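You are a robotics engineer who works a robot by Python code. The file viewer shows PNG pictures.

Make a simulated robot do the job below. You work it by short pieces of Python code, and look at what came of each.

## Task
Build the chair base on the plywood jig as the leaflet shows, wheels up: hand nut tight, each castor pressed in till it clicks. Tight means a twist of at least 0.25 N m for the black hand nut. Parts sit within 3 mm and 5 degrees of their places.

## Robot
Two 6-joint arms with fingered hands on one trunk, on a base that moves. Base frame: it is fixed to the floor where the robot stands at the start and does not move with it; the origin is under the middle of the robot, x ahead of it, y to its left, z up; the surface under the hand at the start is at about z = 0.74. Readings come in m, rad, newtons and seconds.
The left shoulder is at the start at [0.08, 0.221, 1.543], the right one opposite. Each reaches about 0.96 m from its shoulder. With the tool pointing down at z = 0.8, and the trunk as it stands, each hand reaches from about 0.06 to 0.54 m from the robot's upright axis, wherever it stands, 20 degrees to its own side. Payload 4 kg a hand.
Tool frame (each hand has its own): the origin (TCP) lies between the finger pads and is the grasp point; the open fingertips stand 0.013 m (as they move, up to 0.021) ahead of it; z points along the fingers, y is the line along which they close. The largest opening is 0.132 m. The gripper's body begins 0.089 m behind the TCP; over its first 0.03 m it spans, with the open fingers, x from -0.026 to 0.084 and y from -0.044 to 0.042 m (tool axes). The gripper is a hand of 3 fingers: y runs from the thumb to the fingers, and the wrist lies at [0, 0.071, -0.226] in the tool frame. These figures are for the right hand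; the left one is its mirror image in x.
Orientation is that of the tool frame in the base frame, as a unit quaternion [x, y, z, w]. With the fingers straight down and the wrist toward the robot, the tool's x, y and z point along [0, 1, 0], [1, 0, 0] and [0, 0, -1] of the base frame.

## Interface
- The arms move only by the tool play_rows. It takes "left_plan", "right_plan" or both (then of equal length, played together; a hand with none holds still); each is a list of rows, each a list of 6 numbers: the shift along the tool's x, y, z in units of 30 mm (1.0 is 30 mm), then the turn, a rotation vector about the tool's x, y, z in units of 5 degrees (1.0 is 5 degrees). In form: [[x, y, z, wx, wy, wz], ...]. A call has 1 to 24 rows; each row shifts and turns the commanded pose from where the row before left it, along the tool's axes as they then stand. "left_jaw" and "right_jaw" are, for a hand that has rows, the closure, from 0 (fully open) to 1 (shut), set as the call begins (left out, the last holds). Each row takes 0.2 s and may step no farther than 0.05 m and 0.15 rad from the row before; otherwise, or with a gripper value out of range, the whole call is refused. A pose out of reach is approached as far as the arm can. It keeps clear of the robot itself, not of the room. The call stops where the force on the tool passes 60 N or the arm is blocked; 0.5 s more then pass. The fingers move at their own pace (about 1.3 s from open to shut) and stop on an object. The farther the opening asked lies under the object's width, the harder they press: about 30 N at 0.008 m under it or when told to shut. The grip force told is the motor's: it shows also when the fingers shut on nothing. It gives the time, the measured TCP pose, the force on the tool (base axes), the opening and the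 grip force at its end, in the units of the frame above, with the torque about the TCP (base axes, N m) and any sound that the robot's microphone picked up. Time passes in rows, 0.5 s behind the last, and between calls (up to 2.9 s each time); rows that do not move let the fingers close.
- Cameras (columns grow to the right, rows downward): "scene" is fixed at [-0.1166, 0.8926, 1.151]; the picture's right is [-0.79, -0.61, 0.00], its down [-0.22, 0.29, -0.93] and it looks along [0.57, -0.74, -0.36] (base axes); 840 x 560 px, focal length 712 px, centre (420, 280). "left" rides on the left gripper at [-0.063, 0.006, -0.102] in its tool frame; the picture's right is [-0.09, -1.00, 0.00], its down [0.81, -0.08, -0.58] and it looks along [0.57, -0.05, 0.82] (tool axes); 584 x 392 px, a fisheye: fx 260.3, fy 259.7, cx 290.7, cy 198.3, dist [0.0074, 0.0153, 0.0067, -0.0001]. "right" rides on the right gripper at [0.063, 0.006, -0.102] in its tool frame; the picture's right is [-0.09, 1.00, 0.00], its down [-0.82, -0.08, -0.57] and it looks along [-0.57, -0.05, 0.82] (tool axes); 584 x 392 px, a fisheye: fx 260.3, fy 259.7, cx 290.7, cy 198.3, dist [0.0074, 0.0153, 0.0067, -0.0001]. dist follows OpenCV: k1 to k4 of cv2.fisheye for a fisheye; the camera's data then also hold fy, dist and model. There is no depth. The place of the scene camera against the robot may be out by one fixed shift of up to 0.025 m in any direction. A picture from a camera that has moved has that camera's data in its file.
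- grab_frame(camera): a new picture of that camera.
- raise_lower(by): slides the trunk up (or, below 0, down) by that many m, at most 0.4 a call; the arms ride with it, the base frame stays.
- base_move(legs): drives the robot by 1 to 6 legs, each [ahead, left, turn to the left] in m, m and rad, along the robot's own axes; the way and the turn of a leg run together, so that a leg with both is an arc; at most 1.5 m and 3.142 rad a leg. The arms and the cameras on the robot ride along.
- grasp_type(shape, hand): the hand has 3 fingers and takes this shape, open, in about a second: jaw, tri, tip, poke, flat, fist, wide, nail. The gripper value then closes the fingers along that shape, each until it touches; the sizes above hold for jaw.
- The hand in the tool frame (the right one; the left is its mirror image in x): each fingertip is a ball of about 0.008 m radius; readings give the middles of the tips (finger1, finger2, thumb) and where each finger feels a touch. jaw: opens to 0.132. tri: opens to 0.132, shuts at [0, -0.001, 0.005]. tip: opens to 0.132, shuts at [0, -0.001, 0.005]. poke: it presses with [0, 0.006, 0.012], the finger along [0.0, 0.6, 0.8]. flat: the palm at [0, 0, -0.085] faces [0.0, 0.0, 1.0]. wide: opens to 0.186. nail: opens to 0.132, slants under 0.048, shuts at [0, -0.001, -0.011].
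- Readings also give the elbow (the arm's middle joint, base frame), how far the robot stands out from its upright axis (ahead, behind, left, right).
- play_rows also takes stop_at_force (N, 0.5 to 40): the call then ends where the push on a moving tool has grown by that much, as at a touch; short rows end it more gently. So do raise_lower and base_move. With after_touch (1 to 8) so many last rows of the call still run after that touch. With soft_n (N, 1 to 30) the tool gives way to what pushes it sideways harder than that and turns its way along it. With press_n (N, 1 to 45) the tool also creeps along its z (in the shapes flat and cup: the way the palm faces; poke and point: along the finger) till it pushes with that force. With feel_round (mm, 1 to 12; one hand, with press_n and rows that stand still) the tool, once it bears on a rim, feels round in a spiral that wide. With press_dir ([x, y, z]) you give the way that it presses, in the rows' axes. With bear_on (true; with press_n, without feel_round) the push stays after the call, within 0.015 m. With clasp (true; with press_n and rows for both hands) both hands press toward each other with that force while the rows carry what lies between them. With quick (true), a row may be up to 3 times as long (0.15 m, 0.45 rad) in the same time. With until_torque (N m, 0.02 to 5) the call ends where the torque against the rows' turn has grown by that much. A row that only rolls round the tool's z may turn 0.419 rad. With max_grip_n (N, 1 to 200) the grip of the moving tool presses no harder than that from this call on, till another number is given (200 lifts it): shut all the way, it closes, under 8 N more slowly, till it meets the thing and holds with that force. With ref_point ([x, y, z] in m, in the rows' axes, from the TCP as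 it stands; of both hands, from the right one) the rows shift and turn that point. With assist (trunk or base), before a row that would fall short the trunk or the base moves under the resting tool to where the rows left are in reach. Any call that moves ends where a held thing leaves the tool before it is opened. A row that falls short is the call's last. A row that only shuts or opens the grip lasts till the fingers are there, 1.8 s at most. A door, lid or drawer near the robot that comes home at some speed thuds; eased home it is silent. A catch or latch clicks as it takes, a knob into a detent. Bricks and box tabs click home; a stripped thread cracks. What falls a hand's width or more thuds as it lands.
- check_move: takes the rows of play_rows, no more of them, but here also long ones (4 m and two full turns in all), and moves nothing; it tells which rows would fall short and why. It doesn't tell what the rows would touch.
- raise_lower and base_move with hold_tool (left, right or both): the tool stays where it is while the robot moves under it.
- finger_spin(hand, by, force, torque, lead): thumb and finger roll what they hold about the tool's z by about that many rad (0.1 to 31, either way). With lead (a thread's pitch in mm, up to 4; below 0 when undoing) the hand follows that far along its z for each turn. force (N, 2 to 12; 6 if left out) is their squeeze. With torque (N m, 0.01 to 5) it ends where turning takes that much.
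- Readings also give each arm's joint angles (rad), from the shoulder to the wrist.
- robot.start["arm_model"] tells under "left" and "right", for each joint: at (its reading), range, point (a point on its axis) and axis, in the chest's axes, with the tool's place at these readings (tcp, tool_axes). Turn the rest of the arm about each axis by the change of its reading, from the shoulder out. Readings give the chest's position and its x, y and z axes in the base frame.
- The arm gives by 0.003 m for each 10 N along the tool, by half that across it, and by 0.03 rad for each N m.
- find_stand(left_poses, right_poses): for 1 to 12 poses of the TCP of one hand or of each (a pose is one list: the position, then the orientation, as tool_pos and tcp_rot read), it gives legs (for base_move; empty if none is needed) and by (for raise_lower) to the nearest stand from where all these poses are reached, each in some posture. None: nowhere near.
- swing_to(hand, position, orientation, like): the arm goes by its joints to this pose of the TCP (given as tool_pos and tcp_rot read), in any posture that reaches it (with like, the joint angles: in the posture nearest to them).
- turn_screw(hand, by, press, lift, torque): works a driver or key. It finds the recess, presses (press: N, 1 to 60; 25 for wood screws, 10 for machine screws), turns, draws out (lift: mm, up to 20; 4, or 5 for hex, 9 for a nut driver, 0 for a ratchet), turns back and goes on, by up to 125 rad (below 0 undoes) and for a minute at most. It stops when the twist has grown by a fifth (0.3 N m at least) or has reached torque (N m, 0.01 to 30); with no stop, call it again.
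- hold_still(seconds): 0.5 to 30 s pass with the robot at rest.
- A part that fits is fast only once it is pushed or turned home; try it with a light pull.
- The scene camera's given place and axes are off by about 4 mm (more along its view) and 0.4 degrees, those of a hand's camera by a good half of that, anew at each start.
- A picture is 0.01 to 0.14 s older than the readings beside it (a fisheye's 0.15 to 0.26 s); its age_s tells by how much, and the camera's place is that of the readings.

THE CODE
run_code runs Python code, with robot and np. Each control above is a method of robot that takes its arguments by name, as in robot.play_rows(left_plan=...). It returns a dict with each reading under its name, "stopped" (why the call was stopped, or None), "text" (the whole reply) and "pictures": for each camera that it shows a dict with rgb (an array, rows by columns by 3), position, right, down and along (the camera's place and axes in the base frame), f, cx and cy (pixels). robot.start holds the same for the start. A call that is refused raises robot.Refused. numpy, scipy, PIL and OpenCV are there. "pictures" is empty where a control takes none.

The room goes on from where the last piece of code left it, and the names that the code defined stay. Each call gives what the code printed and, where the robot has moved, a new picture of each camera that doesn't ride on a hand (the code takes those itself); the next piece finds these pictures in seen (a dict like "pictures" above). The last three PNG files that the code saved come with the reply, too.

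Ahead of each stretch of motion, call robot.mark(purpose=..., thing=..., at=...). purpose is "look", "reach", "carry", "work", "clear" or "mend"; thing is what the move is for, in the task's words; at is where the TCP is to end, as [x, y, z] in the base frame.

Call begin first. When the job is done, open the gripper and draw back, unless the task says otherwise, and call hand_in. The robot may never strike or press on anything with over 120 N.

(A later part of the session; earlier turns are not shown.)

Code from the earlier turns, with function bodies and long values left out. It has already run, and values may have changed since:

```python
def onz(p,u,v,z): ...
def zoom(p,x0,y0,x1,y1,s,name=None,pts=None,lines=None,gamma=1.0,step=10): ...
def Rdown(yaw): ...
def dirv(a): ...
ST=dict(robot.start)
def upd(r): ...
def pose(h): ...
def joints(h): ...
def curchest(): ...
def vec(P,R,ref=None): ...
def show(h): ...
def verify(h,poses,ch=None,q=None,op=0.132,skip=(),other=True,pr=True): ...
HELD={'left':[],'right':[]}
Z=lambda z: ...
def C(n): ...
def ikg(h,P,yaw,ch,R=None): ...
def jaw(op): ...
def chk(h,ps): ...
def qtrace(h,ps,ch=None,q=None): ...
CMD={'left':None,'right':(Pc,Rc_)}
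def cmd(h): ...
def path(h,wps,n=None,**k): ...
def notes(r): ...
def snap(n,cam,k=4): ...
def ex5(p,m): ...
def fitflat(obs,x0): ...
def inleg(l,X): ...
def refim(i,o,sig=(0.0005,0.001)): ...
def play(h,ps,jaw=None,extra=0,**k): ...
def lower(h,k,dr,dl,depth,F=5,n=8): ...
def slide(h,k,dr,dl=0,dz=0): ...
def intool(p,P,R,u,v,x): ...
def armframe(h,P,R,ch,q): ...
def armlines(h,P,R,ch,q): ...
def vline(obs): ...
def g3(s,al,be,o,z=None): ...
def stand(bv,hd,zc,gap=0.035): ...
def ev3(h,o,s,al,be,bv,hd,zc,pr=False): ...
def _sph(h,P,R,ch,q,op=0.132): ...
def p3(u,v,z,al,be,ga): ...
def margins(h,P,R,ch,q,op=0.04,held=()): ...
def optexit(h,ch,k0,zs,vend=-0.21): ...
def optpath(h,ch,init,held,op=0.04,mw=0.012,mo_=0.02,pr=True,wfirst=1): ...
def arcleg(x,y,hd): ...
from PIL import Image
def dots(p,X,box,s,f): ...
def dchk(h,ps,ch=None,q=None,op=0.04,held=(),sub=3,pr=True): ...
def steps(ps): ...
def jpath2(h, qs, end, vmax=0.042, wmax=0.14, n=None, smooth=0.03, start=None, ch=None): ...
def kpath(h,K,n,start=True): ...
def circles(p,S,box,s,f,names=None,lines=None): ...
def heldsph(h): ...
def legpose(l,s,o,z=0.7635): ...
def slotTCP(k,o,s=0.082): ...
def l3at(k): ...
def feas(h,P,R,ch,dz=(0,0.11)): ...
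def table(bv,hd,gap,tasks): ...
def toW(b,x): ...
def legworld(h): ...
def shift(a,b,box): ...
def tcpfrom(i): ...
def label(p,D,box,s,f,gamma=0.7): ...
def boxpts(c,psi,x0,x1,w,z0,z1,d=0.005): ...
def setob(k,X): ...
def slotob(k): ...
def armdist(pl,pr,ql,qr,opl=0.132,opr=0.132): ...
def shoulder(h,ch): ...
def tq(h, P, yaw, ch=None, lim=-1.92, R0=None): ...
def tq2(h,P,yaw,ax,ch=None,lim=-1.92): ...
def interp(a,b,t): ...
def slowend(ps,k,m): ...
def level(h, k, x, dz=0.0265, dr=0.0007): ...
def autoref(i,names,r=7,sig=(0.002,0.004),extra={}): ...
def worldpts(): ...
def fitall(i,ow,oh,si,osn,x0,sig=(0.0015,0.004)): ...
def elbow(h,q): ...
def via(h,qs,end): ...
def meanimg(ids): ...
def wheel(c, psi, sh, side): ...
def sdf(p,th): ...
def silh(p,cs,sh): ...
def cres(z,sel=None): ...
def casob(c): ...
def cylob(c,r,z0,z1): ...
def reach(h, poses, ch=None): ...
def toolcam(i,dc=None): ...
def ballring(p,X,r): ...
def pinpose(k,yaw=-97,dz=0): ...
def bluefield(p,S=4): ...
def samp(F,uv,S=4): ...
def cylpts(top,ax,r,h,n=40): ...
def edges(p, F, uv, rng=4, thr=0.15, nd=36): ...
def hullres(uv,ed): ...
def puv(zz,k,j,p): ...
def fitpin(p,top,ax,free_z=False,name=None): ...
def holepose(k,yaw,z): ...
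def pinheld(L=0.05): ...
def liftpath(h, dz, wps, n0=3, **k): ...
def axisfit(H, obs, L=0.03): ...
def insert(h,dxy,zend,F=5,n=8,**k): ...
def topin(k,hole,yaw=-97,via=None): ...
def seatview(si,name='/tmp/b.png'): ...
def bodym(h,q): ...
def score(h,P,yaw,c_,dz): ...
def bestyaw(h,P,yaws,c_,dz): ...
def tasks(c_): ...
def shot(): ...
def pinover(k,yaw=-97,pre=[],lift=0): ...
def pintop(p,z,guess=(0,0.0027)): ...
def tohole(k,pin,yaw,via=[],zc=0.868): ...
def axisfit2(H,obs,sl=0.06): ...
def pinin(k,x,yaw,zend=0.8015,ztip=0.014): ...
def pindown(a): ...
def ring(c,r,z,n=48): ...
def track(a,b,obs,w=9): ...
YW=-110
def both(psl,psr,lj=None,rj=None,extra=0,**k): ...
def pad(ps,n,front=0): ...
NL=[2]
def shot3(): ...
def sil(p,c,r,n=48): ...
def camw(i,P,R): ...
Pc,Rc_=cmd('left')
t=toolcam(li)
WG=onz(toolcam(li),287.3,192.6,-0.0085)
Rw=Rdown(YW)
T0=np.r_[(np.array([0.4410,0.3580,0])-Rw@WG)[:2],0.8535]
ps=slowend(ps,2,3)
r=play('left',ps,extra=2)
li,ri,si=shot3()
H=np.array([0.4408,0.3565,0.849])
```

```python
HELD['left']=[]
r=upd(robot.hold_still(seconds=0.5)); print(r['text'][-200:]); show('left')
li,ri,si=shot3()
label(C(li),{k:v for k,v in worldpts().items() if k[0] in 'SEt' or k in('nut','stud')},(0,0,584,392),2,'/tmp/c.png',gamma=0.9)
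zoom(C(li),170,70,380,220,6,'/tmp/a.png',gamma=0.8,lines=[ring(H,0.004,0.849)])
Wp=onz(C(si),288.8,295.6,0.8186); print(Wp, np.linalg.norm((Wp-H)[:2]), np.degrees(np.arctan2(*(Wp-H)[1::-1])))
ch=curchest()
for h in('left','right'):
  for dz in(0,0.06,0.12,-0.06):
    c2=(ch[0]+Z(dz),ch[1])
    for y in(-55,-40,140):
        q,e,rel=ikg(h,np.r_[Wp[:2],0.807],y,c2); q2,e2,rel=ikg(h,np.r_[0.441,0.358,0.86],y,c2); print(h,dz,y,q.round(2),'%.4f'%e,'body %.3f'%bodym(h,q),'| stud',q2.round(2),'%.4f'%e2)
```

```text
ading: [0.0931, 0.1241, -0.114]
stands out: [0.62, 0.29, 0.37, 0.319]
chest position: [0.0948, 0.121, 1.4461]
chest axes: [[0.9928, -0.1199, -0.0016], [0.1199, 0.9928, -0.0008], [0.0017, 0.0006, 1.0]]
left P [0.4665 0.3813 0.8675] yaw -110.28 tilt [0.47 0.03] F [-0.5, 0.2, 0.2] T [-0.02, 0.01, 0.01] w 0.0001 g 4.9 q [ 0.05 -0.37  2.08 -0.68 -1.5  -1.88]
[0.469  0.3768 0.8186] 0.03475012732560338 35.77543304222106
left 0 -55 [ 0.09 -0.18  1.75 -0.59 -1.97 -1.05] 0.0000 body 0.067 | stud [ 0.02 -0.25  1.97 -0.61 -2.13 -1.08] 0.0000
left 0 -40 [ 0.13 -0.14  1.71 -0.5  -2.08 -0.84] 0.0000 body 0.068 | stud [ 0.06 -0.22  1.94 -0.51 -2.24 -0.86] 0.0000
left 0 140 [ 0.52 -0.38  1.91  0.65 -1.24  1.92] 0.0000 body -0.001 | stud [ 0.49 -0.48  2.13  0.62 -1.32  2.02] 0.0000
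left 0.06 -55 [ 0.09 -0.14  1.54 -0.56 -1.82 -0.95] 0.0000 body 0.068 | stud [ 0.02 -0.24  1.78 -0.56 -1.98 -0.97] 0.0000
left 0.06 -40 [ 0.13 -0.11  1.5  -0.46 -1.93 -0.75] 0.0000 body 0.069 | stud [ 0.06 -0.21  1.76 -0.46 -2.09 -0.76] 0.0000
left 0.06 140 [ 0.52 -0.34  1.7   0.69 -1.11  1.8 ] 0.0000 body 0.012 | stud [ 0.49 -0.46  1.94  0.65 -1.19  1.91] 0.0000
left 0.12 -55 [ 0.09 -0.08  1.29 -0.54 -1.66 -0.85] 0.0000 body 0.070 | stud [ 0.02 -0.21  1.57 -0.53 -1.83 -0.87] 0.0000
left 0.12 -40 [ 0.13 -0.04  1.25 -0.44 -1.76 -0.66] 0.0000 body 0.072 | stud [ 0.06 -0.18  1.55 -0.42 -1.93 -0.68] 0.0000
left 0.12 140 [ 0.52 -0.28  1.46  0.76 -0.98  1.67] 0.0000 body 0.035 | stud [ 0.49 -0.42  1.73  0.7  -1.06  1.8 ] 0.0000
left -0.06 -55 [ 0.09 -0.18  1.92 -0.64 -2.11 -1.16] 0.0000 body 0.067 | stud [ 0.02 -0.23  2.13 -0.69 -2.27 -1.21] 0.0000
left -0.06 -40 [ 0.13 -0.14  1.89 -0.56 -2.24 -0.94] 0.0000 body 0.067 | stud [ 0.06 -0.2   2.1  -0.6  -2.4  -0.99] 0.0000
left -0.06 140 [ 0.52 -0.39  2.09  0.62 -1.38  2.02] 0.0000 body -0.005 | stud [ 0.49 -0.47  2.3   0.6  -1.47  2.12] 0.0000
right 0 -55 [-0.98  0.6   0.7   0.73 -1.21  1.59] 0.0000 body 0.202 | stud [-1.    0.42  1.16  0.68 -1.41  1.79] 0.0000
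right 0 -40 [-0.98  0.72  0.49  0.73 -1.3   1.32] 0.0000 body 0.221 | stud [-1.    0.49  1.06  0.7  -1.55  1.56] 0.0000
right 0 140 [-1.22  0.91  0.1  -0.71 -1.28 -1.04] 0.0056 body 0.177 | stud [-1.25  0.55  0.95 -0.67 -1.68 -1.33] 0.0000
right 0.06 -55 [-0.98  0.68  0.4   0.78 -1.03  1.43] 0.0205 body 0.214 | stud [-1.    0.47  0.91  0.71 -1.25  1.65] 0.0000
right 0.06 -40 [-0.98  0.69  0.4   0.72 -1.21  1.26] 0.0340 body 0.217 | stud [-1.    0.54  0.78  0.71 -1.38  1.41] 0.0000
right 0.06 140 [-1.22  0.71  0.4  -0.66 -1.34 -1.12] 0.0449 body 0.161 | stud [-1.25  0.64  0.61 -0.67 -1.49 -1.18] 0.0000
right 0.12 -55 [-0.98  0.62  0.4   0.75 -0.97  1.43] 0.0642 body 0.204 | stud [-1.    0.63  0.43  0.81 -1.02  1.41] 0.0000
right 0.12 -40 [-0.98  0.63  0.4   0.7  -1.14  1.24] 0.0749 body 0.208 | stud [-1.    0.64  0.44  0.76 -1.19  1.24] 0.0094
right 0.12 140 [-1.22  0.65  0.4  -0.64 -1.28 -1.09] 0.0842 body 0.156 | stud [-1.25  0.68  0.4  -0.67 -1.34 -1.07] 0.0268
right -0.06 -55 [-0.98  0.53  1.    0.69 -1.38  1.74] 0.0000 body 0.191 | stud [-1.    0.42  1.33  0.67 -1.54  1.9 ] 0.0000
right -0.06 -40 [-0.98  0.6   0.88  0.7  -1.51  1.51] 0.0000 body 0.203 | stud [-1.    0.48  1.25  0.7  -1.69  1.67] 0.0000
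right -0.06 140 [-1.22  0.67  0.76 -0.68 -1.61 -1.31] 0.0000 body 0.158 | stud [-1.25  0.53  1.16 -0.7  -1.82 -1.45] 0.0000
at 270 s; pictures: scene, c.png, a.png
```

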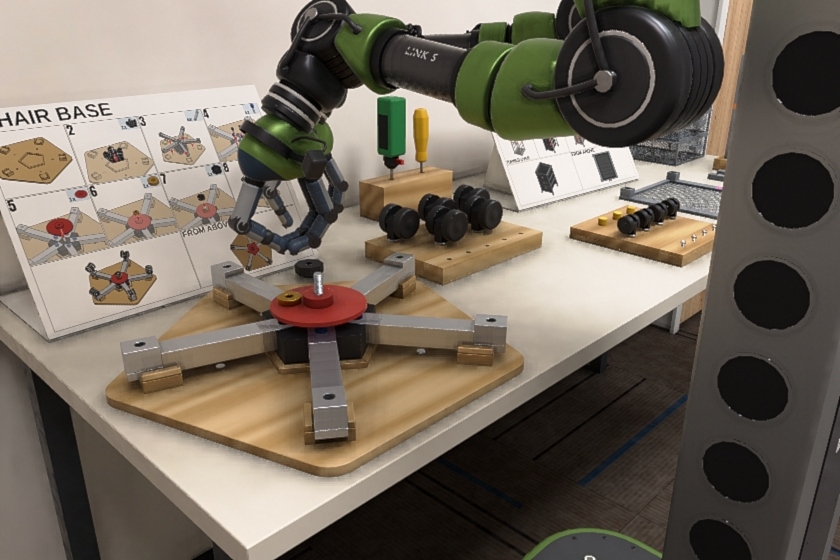

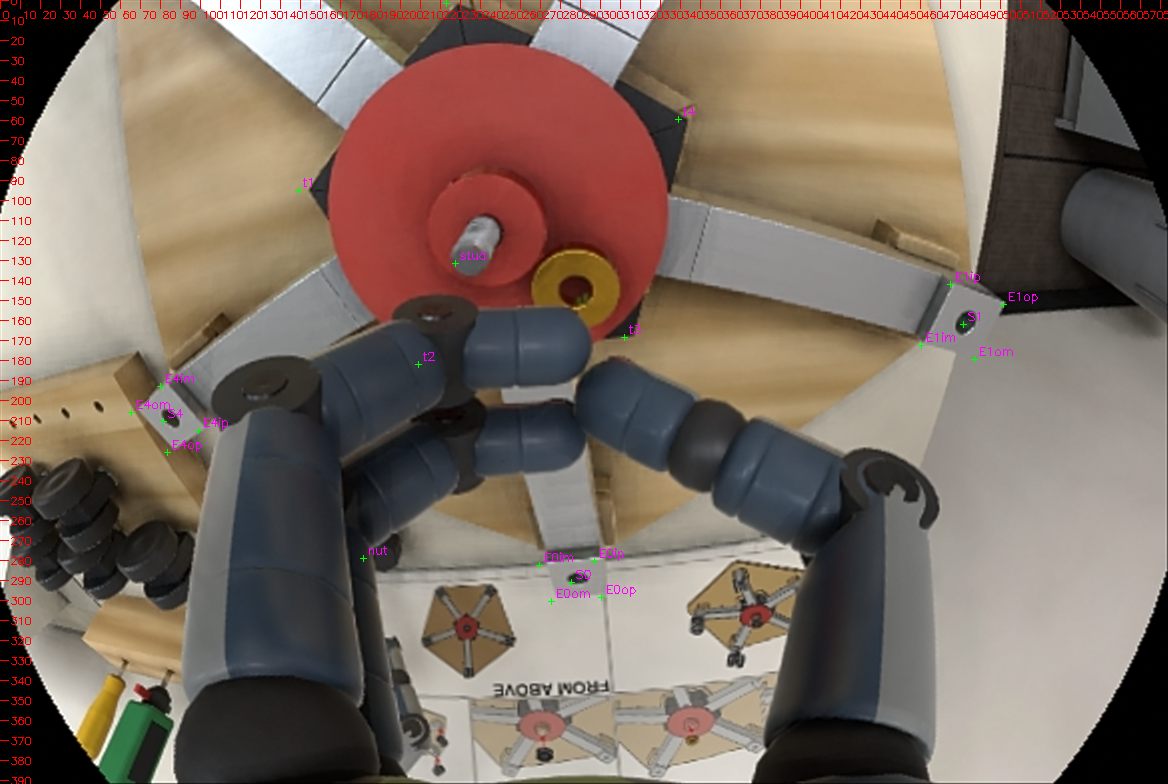

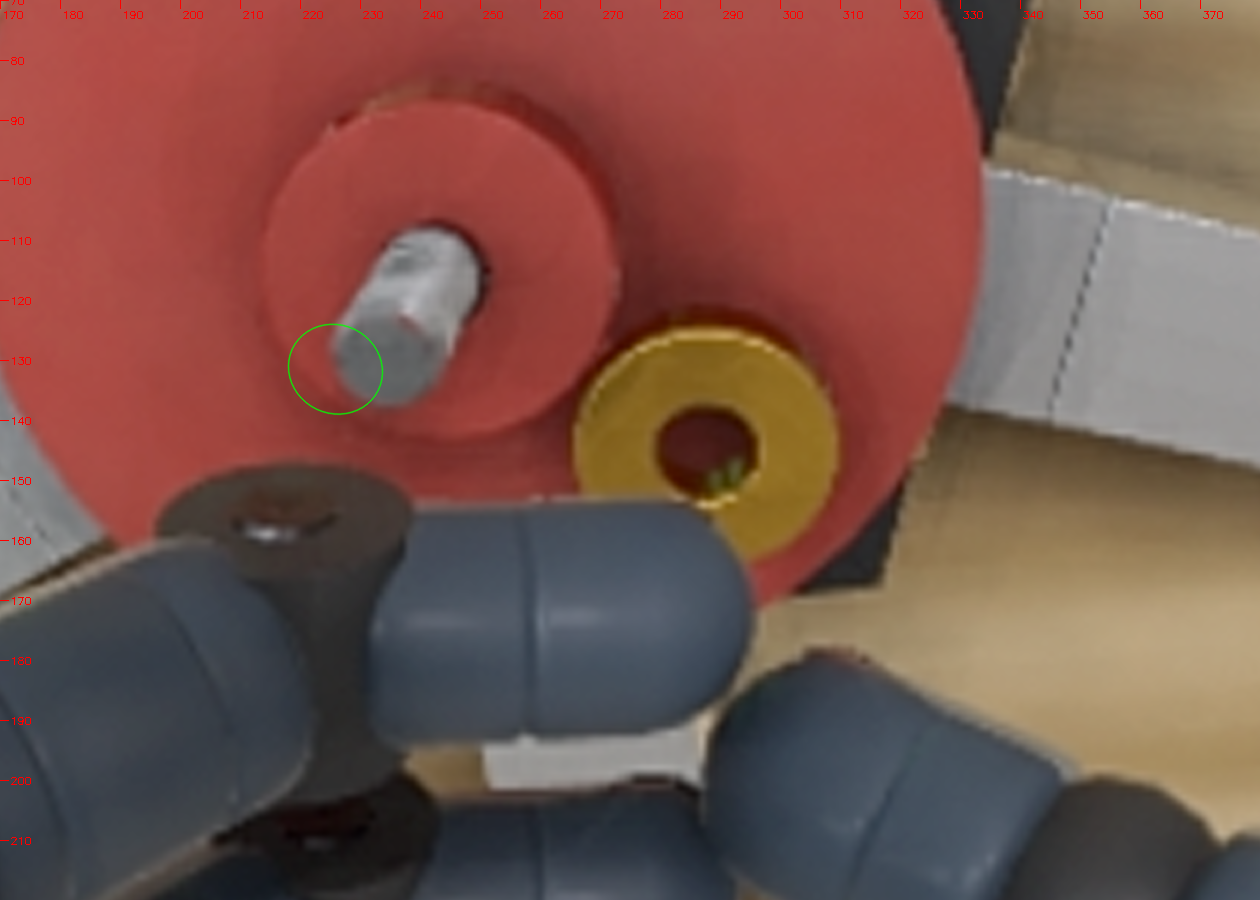

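```python
cl=camw(li,*pose('left'))
Wl=onz(cl,287.8,144.8,0.815); Sl=onz(cl,234.6,130.5,0.8455); Bl=onz(cl,243.3,114.6,0.819)
print('washer',Wl.round(4),'stud top',Sl.round(4),'boss',Bl.round(4),'dia',np.linalg.norm(onz(cl,265.5,144.8,0.815)-onz(cl,309.7,144.8,0.815)).round(4),'boss dia',np.linalg.norm(onz(cl,213.8,114.6,0.819)-onz(cl,273.3,114.6,0.819)).round(4))
dv=Wl-Bl; print(np.linalg.norm(dv[:2]),np.degrees(np.arctan2(dv[1],dv[0])))
for y in(-55,-58,-60,-63,-66,-70):
    R=Rdown(y); b=R.T@(Bl-Wl)
    f=[np.array([sx*0.012,g]) for sx in(1,-1) for g in(0.0187,0.026)]
    print(y,'boss in tool',b[:2].round(4),'ball-boss gap',[round(np.linalg.norm(x-b[:2])-0.008-0.0165,4) for x in f],'r',[round(np.linalg.norm(x-b[:2]),4) for x in f],'thumb r',np.linalg.norm(np.array([0,-0.028])-b[:2]).round(4),[ikg('left',np.r_[Wl[:2],z],y,ch)[0][4].round(2) for z in(0.806,0.83,0.855)])
```

```text
washer [0.4698 0.3794 0.815 ] stud top [0.442  0.3589 0.8455] boss [0.4415 0.3594 0.819 ] dia 0.0285 boss dia 0.0364
0.03457491334859639 35.316023177464025
-55 boss in tool [-0.0346  0.0002] ball-boss gap [np.float64(0.0256), np.float64(0.0287), np.float64(0.0047), np.float64(0.0098)] r [np.float64(0.0501), np.float64(0.0532), np.float64(0.0292), np.float64(0.0343)] thumb r 0.0446 [np.float64(-1.96), np.float64(-2.02), np.float64(-2.08)]
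-58 boss in tool [-0.0345  0.002 ] ball-boss gap [np.float64(0.0249), np.float64(0.0278), np.float64(0.0035), np.float64(0.0084)] r [np.float64(0.0494), np.float64(0.0523), np.float64(0.028), np.float64(0.0329)] thumb r 0.0457 [np.float64(-1.93), np.float64(-1.99), np.float64(-2.05)]
-60 boss in tool [-0.0344  0.0032] ball-boss gap [np.float64(0.0244), np.float64(0.0272), np.float64(0.0028), np.float64(0.0075)] r [np.float64(0.0489), np.float64(0.0517), np.float64(0.0273), np.float64(0.032)] thumb r 0.0465 [np.float64(-1.92), np.float64(-1.97), np.float64(-2.03)]
-63 boss in tool [-0.0342  0.005 ] ball-boss gap [np.float64(0.0237), np.float64(0.0263), np.float64(0.0016), np.float64(0.0061)] r [np.float64(0.0482), np.float64(0.0508), np.float64(0.0261), np.float64(0.0306)] thumb r 0.0475 [np.float64(-1.89), np.float64(-1.94), np.float64(-2.0)]
-66 boss in tool [-0.0339  0.0068] ball-boss gap [np.float64(0.0229), np.float64(0.0253), np.float64(0.0004), np.float64(0.0046)] r [np.float64(0.0474), np.float64(0.0498), np.float64(0.0249), np.float64(0.0291)] thumb r 0.0486 [np.float64(-1.86), np.float64(-1.92), np.float64(-1.97)]
-70 boss in tool [-0.0333  0.0091] ball-boss gap [np.float64(0.0218), np.float64(0.0239), np.float64(-0.0011), np.float64(0.0027)] r [np.float64(0.0463), np.float64(0.0484), np.float64(0.0234), np.float64(0.0272)] thumb r 0.0499 [np.float64(-1.82), np.float64(-1.88), np.float64(-1.93)]
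at 270 s; pictures: none, as the robot has not moved
```

```python
Pc,Rc_=cmd('left'); dP=Pc-pose('left')[0]; print(Pc,dP)
out=dirv(35.3); YP=-55.5
T1=np.r_[(Wl+0.0005*out-0.0008*dirv(YP))[:2],0.8125]
wps=[np.r_[T1[:2]+0.014*out[:2],0.858,-72,0,0],np.r_[T1[:2]+0.008*out[:2],0.835,-59,0,0],np.r_[T1[:2]+0.001*out[:2],0.822,YP,0,0],np.r_[T1,YP,0,0]]
ps=path('left',wps,v=0.012,blend=0.008); steps(ps); Q=qtrace('left',ps); ok=chk('left',ps)
for (P,R),q in zip(ps,Q):
    b=R.T@(Sl-P); print(vec(P,R)[:4].round(4),q[4].round(2),'stud in tool',b.round(3))
d=armdist(ps,[pose('right')]*len(ps),joints('left'),joints('right'),0.06,0.045)
```

```text
[0.4657 0.3813 0.8678] [-0.0008  0.      0.0003]
max step 0.011 m 0.125 rad
every row is in reach
[   0.4657    0.3813    0.8678 -110.1887] -1.5 stud in tool [-0.014  0.029  0.022]
[   0.467     0.3819    0.867  -106.9561] -1.53 stud in tool [-0.017  0.029  0.021]
[   0.4694    0.3831    0.8654 -100.85  ] -1.6 stud in tool [-0.022  0.029  0.02 ]
[  0.4724   0.3844   0.8636 -93.6663] -1.68 stud in tool [-0.029  0.027  0.018]
[  0.4753   0.3857   0.8617 -86.4827] -1.76 stud in tool [-0.035  0.025  0.016]
[  0.4782   0.3871   0.8599 -79.2991] -1.83 stud in tool [-0.041  0.021  0.014]
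[  0.4802   0.3879   0.8563 -72.1153] -1.9 stud in tool [-0.045  0.016  0.011]
[  0.4786   0.3867   0.8462 -65.3323] -1.95 stud in tool [-0.045  0.01   0.001]
[  0.4759   0.3847   0.8352 -59.6141] -1.98 stud in tool [-0.042  0.005 -0.01 ]
[  0.472    0.3819   0.8248 -56.4102] -1.99 stud in tool [-0.038  0.003 -0.021]
[  0.4701   0.3806   0.8165 -55.534 ] -1.98 stud in tool [-0.035  0.002 -0.029]
[  0.4697   0.3803   0.8125 -55.5   ] -1.97 stud in tool [-0.035  0.002 -0.033]
arms (0.116, 'wrist', 'hand', 10)
at 270 s; pictures: scene
```

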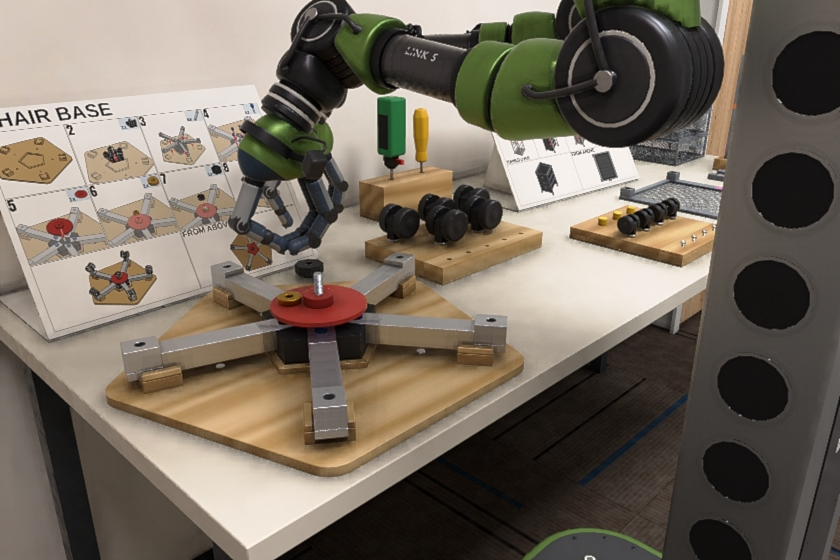

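```python
YP=-57.5
wps=[np.r_[T1[:2]+0.014*out[:2],0.858,-74,0,0],np.r_[T1[:2]+0.008*out[:2],0.835,-62,0,0],np.r_[T1[:2]+0.001*out[:2],0.822,YP-1,0,0],np.r_[T1,YP,0,0]]
ps=path('left',wps,v=0.012,blend=0.008); assert chk('left',ps)
robot.mark(purpose='mend',thing='washer',at=[float(T1[0]),float(T1[1]),0.806])
r=play('left',ps,jaw=jaw(0.037),extra=2); print(r['left_fingertips'],r.get('left_touch'))
li,ri,si=shot3()
t=toolcam(li); zoom(t,180,70,400,260,5.5,'/tmp/a.png',lines=[sil(t,np.array(c),0.008) for c in ST['left_fingertips']],gamma=0.8)
zoom(C(si),240,250,360,330,10,'/tmp/b.png',gamma=0.8)
```

```text
every row is in reach
left P [0.4701 0.3796 0.8129] yaw -57.59 tilt [0.08 0.14] F [-0.1, 0.1, -0.1] T [-0.01, 0.01, 0.01] w 0.0372 g 0.1 q [ 0.09 -0.19  1.78 -0.61 -1.96 -1.1 ]
  meas-cmd mm [ 0.4 -0.7  0.4] deg [-0.09  0.08  0.14]
  joint err mrad [-3.5  2.3 -1.4 -1.5 -3.9 -0.4] last moves [ -4.   1. -65.  39.   0. 116.]
[[-0.0118, 0.026, -0.0112], [0.012, 0.0267, -0.0115], [-0.0007, -0.0269, -0.0116]] None
at 272 s; pictures: scene, a.png, b.png
```

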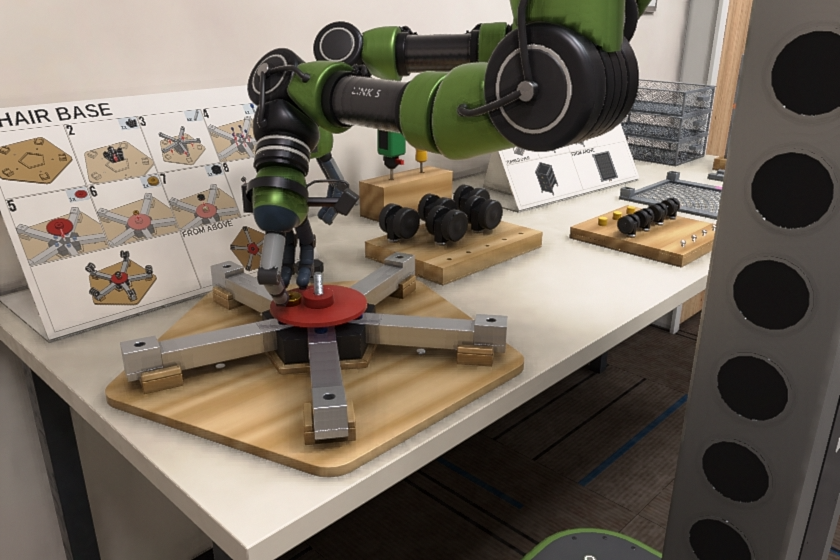

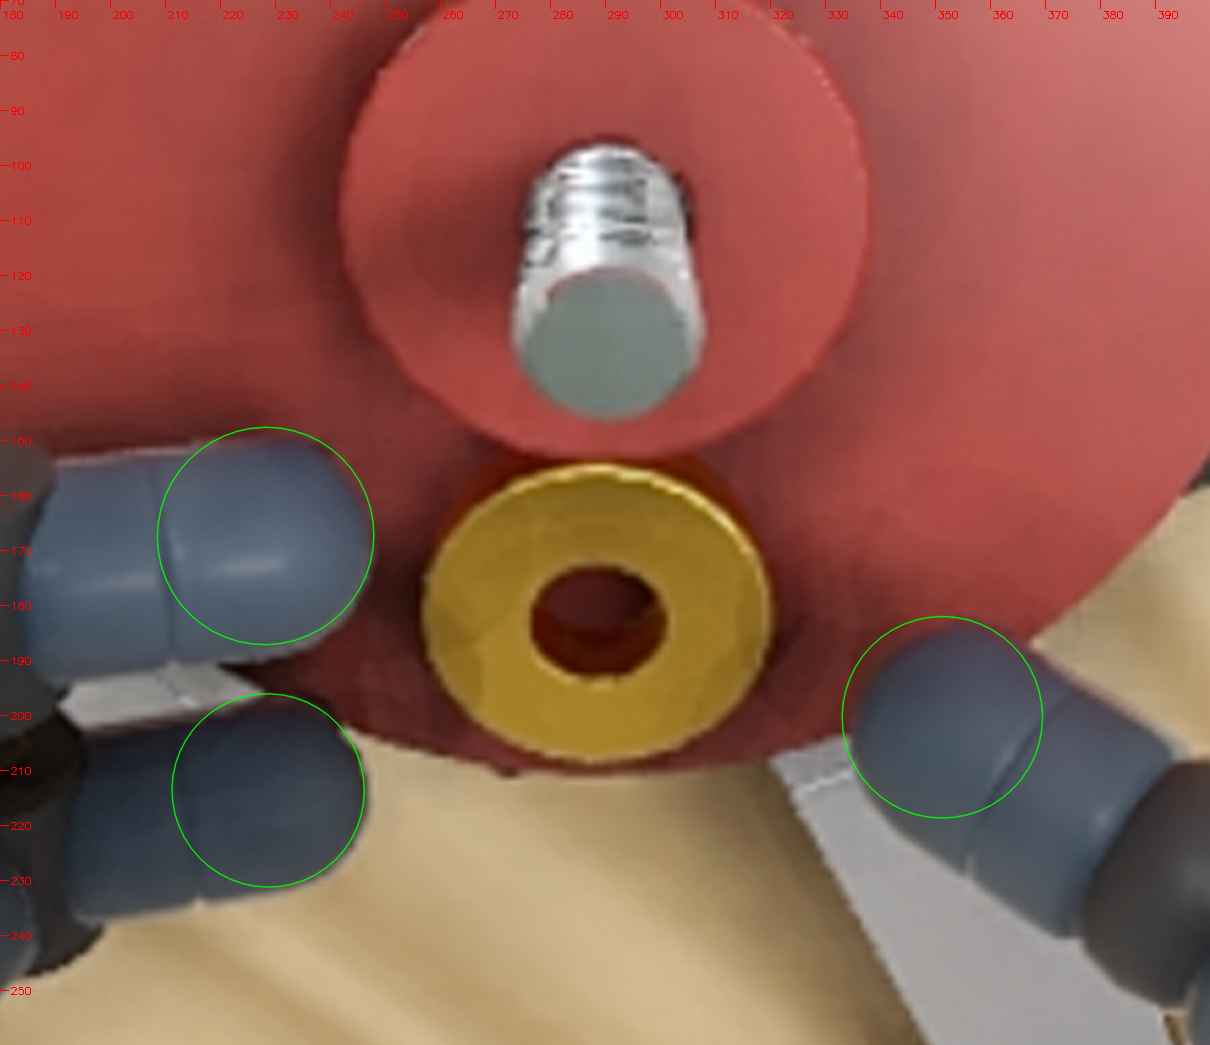

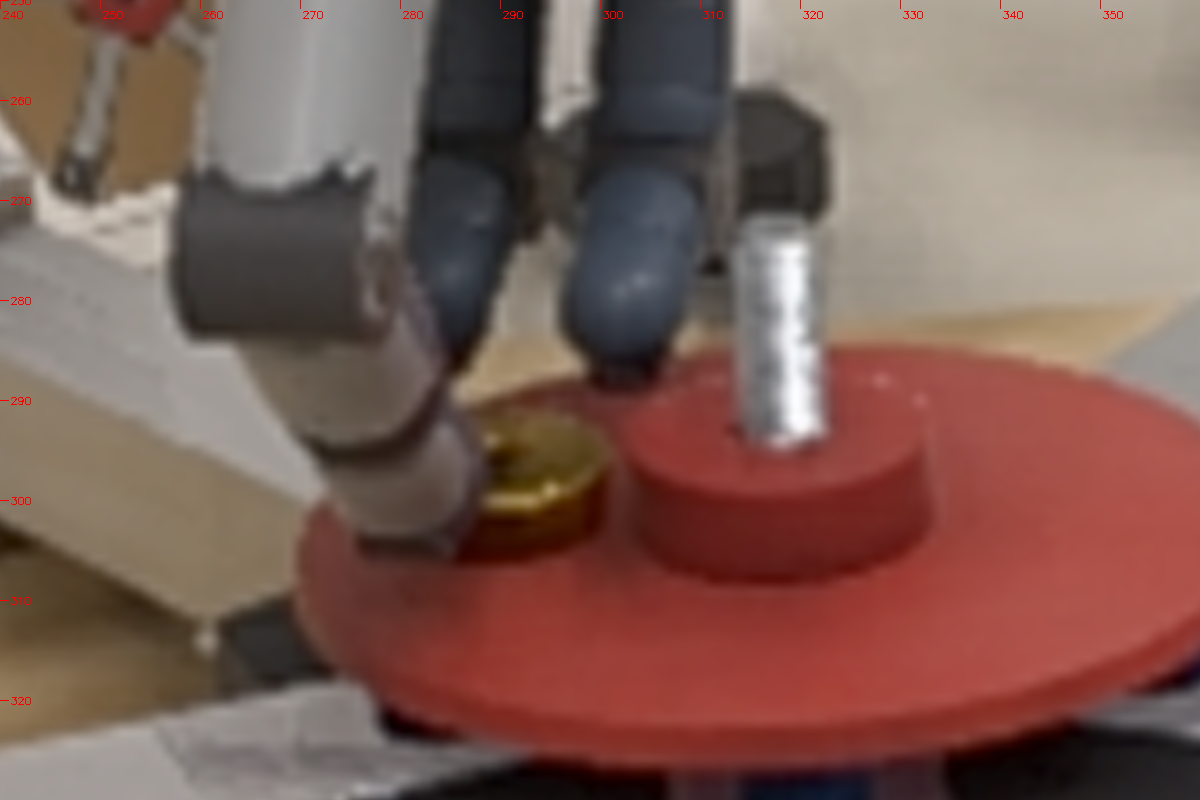

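```python
print(onz(toolcam(li),289,183,-0.0021))
r=upd(robot.play_rows(left_plan=[[0]*6]*7,press_n=3.5)); CMD['left']=None; notes(r); show('left'); print(r['left_fingertips'],r.get('left_touch'))
li,ri,si=shot3()
t=toolcam(li); zoom(t,180,100,400,260,5.5,'/tmp/a.png',lines=[sil(t,np.array(c),0.008) for c in ST['left_fingertips']],gamma=0.8)
zoom(C(si),240,250,360,330,10,'/tmp/b.png',gamma=0.8)
```

```text
[-0.001   0.0004 -0.0021]
left P [0.4695 0.3802 0.8052] yaw -57.59 tilt [0.22 0.06] F [0.6, 0.1, 2.0] T [0.01, 0.02, 0.0] w 0.0372 g 0.2 q [ 0.09 -0.19  1.75 -0.61 -1.94 -1.09]
[[-0.0118, 0.026, -0.0112], [0.012, 0.0267, -0.0115], [-0.0007, -0.0269, -0.0116]] [None, None, [0.0, -0.0274, -0.002]]
at 274 s; pictures: scene, a.png, b.png
```

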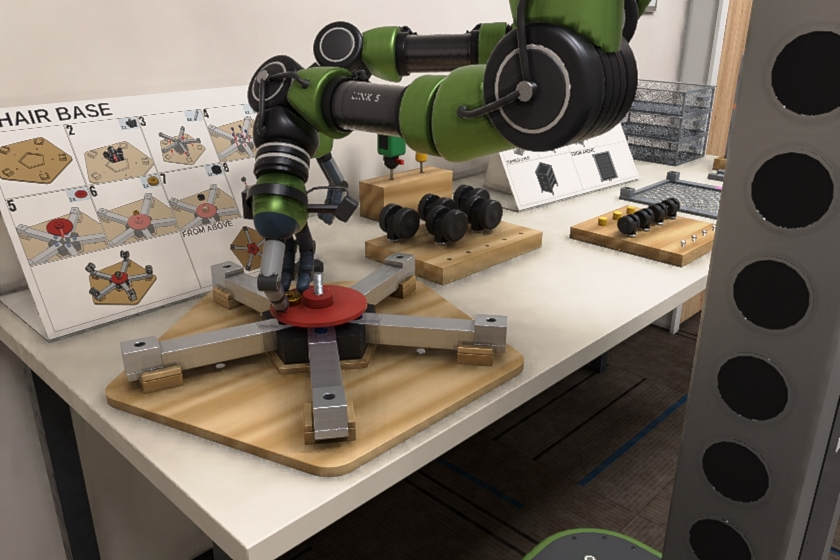

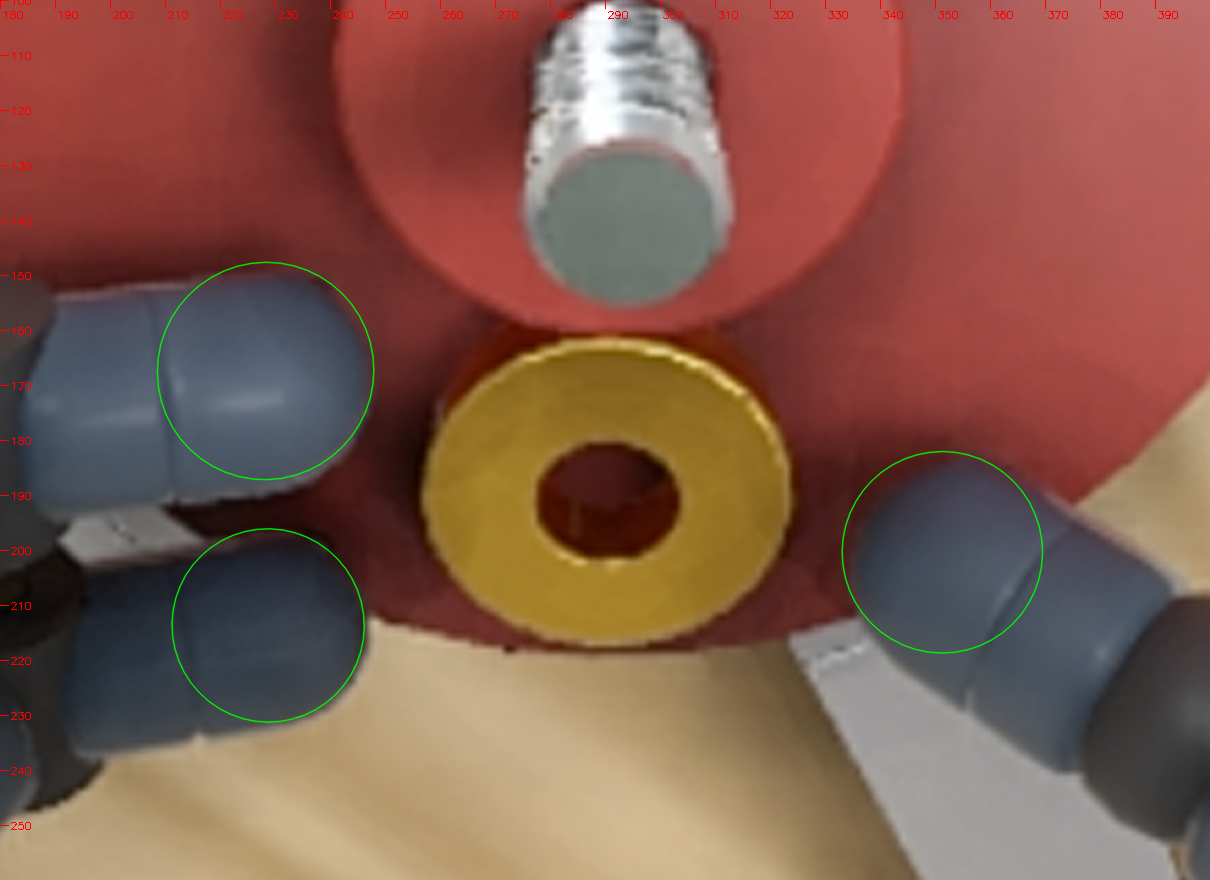

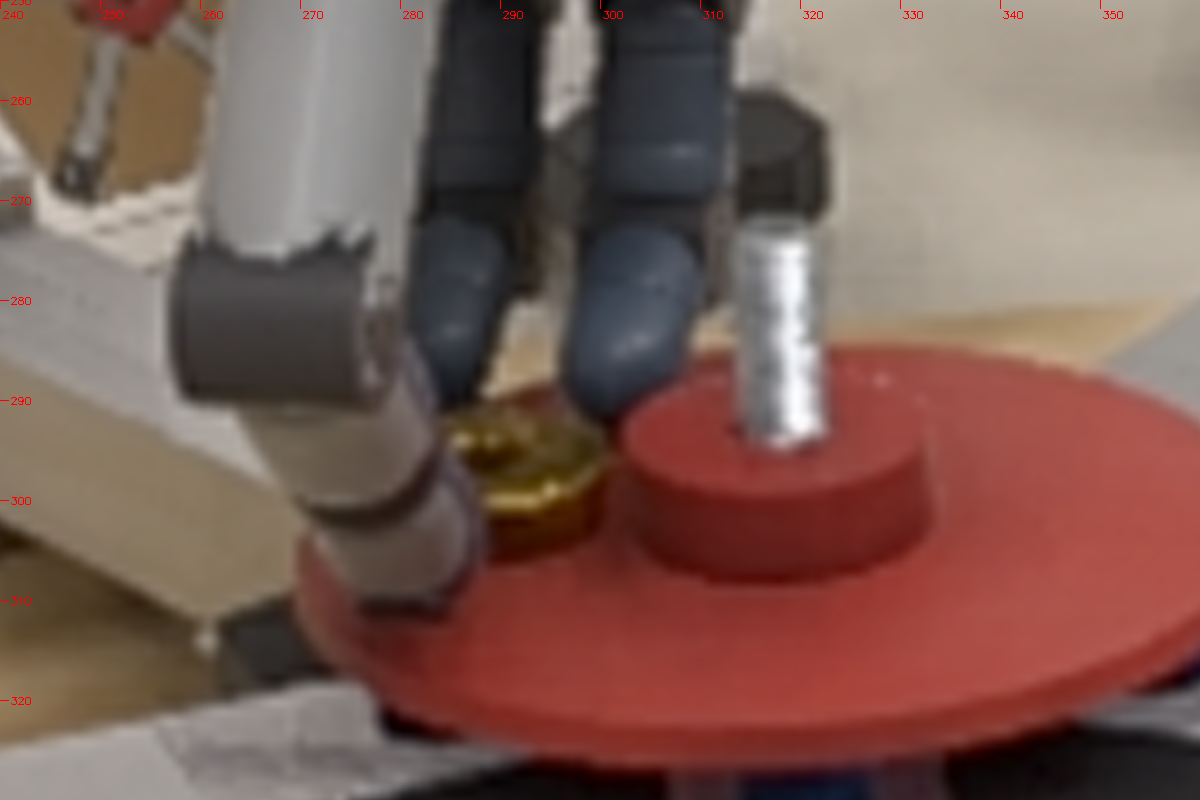

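```python
r=upd(robot.play_rows(left_plan=[[0,0,0,0.2,0,0],[0]*6,[0]*6,[0]*6],press_n=4.5)); CMD['left']=None; notes(r); show('left'); print(r['left_fingertips'],r.get('left_touch'))
```

```text
left P [0.4696 0.3812 0.8052] yaw -57.70 tilt [0.86 0.73] F [0.3, -1.2, 5.3] T [0.13, 0.05, 0.01] w 0.0371 g 0.1 q [ 0.08 -0.18  1.74 -0.62 -1.95 -1.08]
[[-0.0118, 0.026, -0.0112], [0.0127, 0.0265, -0.011], [-0.0007, -0.0269, -0.0116]] [None, None, [0.0009, -0.0266, -0.002]]
at 275 s; pictures: scene
```

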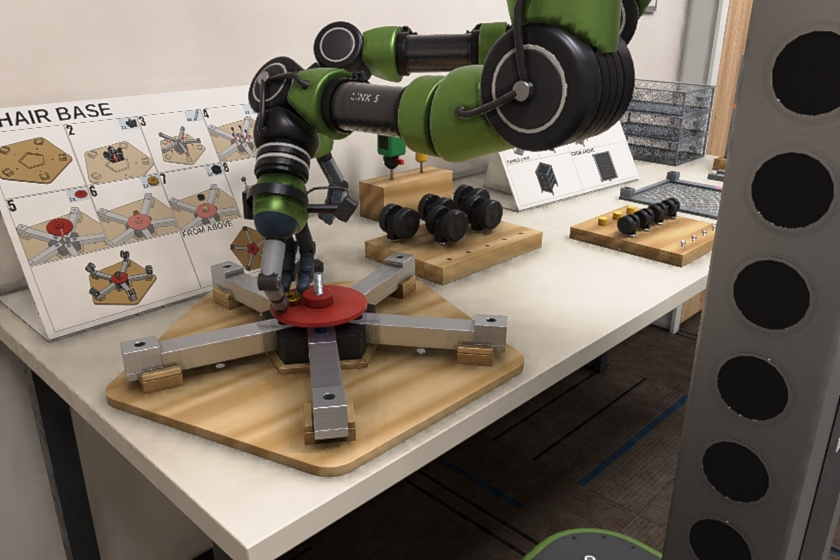

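```python
r=upd(robot.play_rows(left_plan=[[0]*6]*4,left_jaw=1.0,max_grip_n=3,press_n=3.5)); CMD['left']=None; notes(r); show('left'); print(r['left_fingertips'],r.get('left_touch'))
li,ri,si=shot3()
t=toolcam(li); zoom(t,220,130,370,240,8,'/tmp/a.png',gamma=0.8)
zoom(C(si),240,250,360,330,10,'/tmp/b.png',gamma=0.8)
```

```text
left P [0.4697 0.381  0.8055] yaw -57.70 tilt [0.72 0.81] F [-0.5, 0.5, 1.7] T [0.02, 0.01, 0.03] w 0.0207 g 3.1 q [ 0.08 -0.18  1.74 -0.62 -1.95 -1.09]
[[-0.0112, 0.0181, -0.0117], [0.0122, 0.0176, -0.0114], [-0.0004, -0.0201, -0.0119]] [[-0.0085, 0.0117, -0.0106], [0.0078, 0.0099, -0.0108], [-0.0011, -0.0149, -0.0061]]
at 277 s; pictures: scene, a.png, b.png
```

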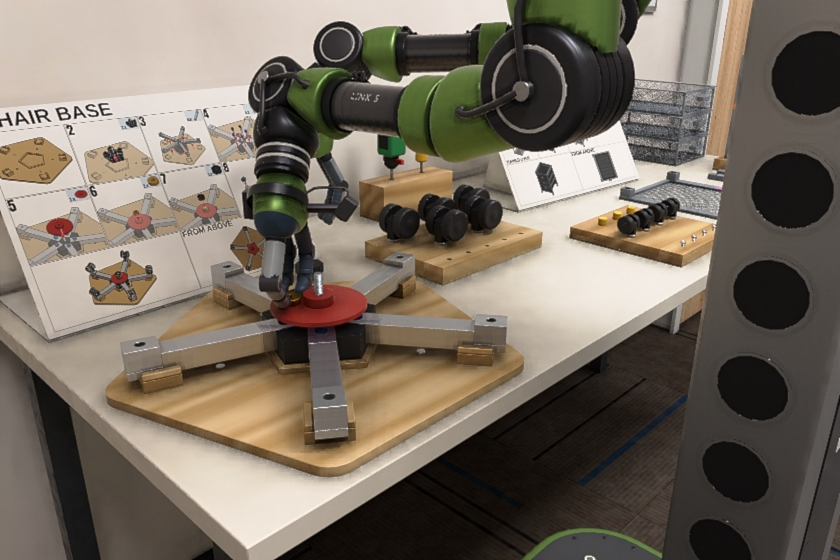

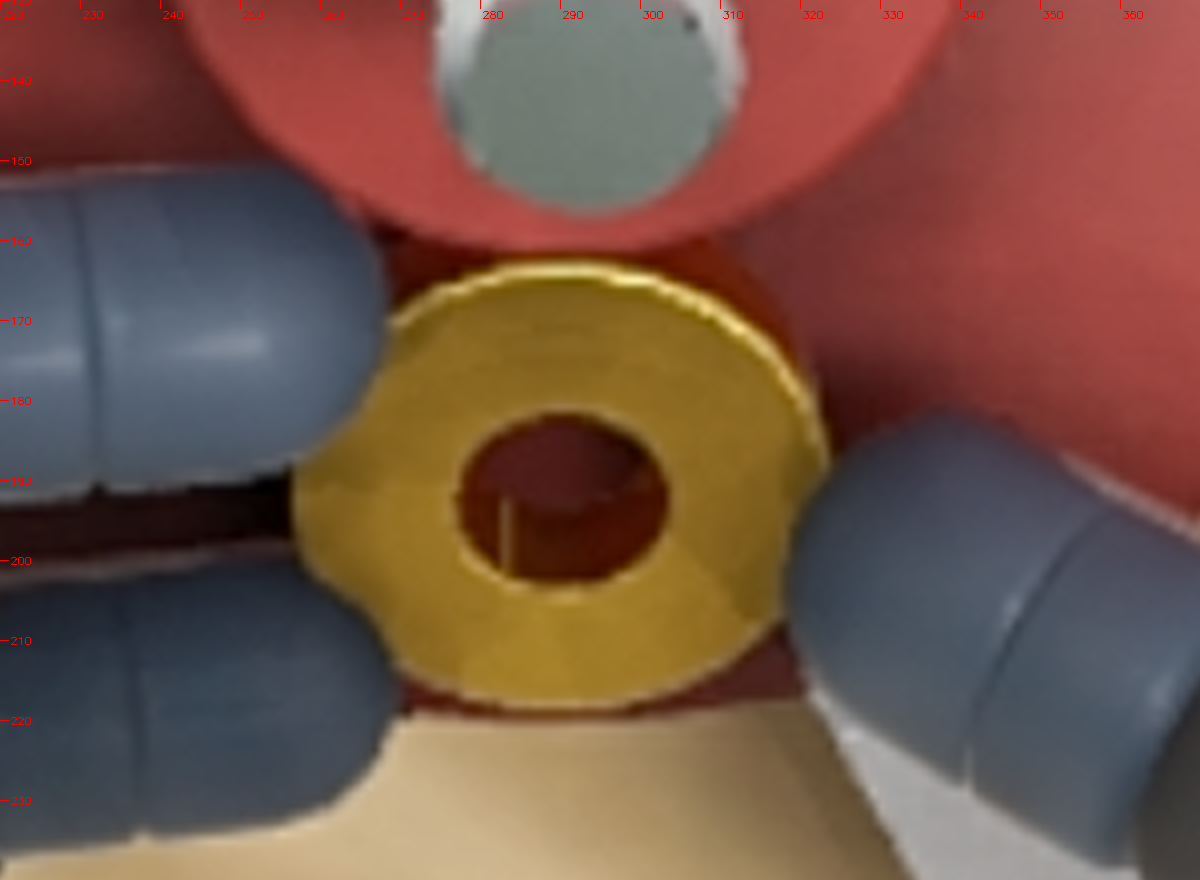

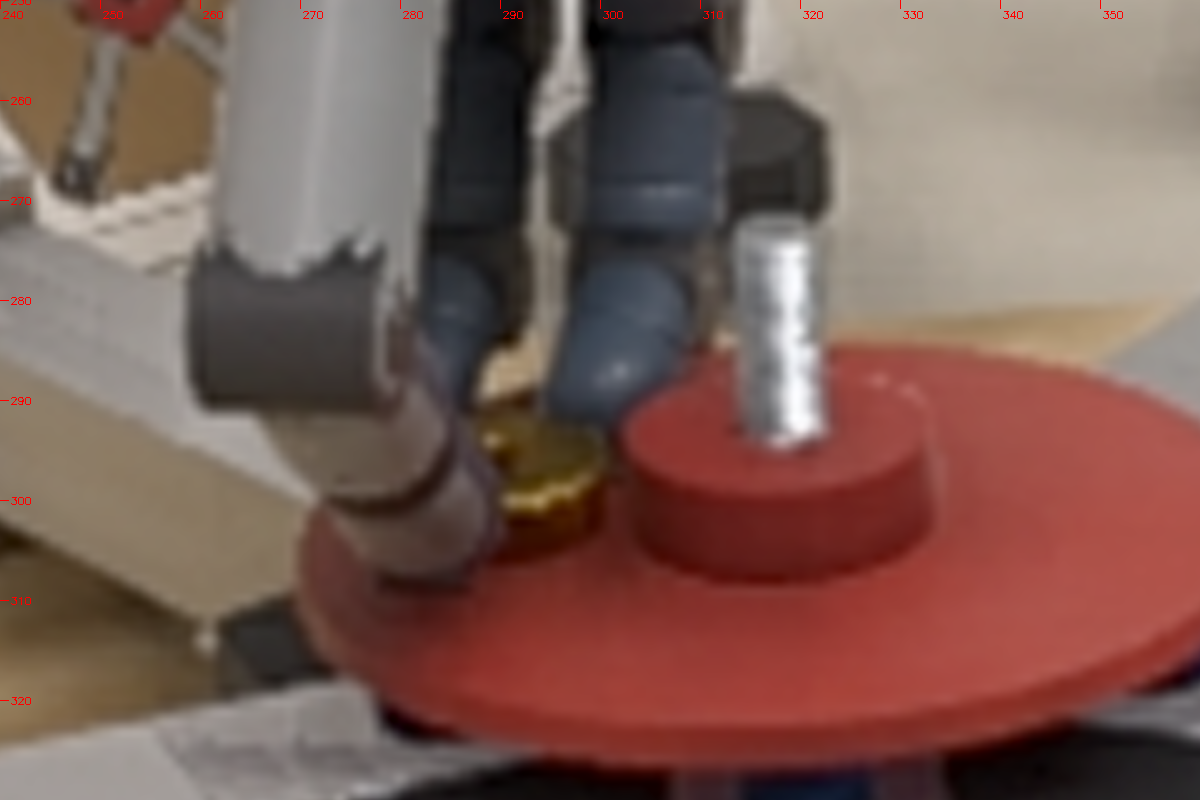

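```python
robot.mark(purpose='mend',thing='washer',at=[0.442,0.359,0.82])
Pc,Rc_=cmd('left'); print(Pc)
r=play('left',[cmd('left'),(Pc+Z(0.003),Rc_),(Pc+Z(0.007),Rc_)],extra=1); print(r['left_fingertips'],r.get('left_touch'))
la='L%d'%NL[0]; NL[0]+=1; snap(la,'left')
r=upd(robot.hold_still(seconds=1.0)); print(r['left_fingertips'],r.get('left_touch'),r['left_gripper_width'])
lb='L%d'%NL[0]; NL[0]+=1; snap(lb,'left')
A=[zoom(toolcam(x),245,150,335,230,7,gamma=0.8) for x in(li,la,lb)]; Image.fromarray(np.concatenate([np.concatenate(A[:2],1),np.concatenate([A[2],np.clip(128+3*(A[2].astype(int)-A[1]),0,255).astype(np.uint8)],1)],0)).save('/tmp/a.png')
def ymask(n):
    a=C(n)['rgb'].astype(float)[150:230,245:335]; w=np.clip((a[...,1]-a[...,2]-15)/30,0,1)*(a[...,0]>a[...,2]+30); ys,xs=np.mgrid[150:230,245:335]; return (w*xs).sum()/w.sum(),(w*ys).sum()/w.sum(),w.sum()
print([np.round(ymask(x),2) for x in(li,la,lb)], [np.round(ymask(x),2) for x in('L4','L5')])
```

```text
[0.4696 0.3801 0.8031]
STOPPED stopped in row 3 (left hand): the held thing left the tool; the commanded pose is now the measured one
  >> stopped in row 3 (left hand): the held thing left the tool; the commanded pose is now the measured one
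left P [0.4704 0.3793 0.8113] yaw -57.73 tilt [0.75 0.69] F [-0.4, 0.7, 2.4] T [0.05, 0.03, -0.01] w 0.0126 g 3.2 q [ 0.08 -0.18  1.76 -0.62 -1.96 -1.09]
[[-0.0121, 0.0162, -0.0101], [0.0126, 0.0147, -0.0089], [0.0003, -0.0169, -0.0109]] [[-0.0069, 0.0113, -0.0018], [0.0066, 0.0112, -0.0011], [-0.0008, -0.0149, -0.0025]]
[[-0.0121, 0.0162, -0.0101], [0.0125, 0.016, -0.011], [0.0007, -0.0167, -0.0125]] [[-0.0066, 0.0105, -0.0028], [0.0069, 0.0101, -0.0027], [-0.0006, -0.0142, -0.0031]] 0.0153
[array([ 291.11,  195.48, 2855.2 ]), array([ 293.39,  194.06, 2458.97]), array([ 293.2 ,  193.28, 2293.97])] [array([ 288.82,  188.24, 2837.63]), array([ 288.77,  187.39, 2936.13])]
at 279 s; pictures: scene, a.png
```

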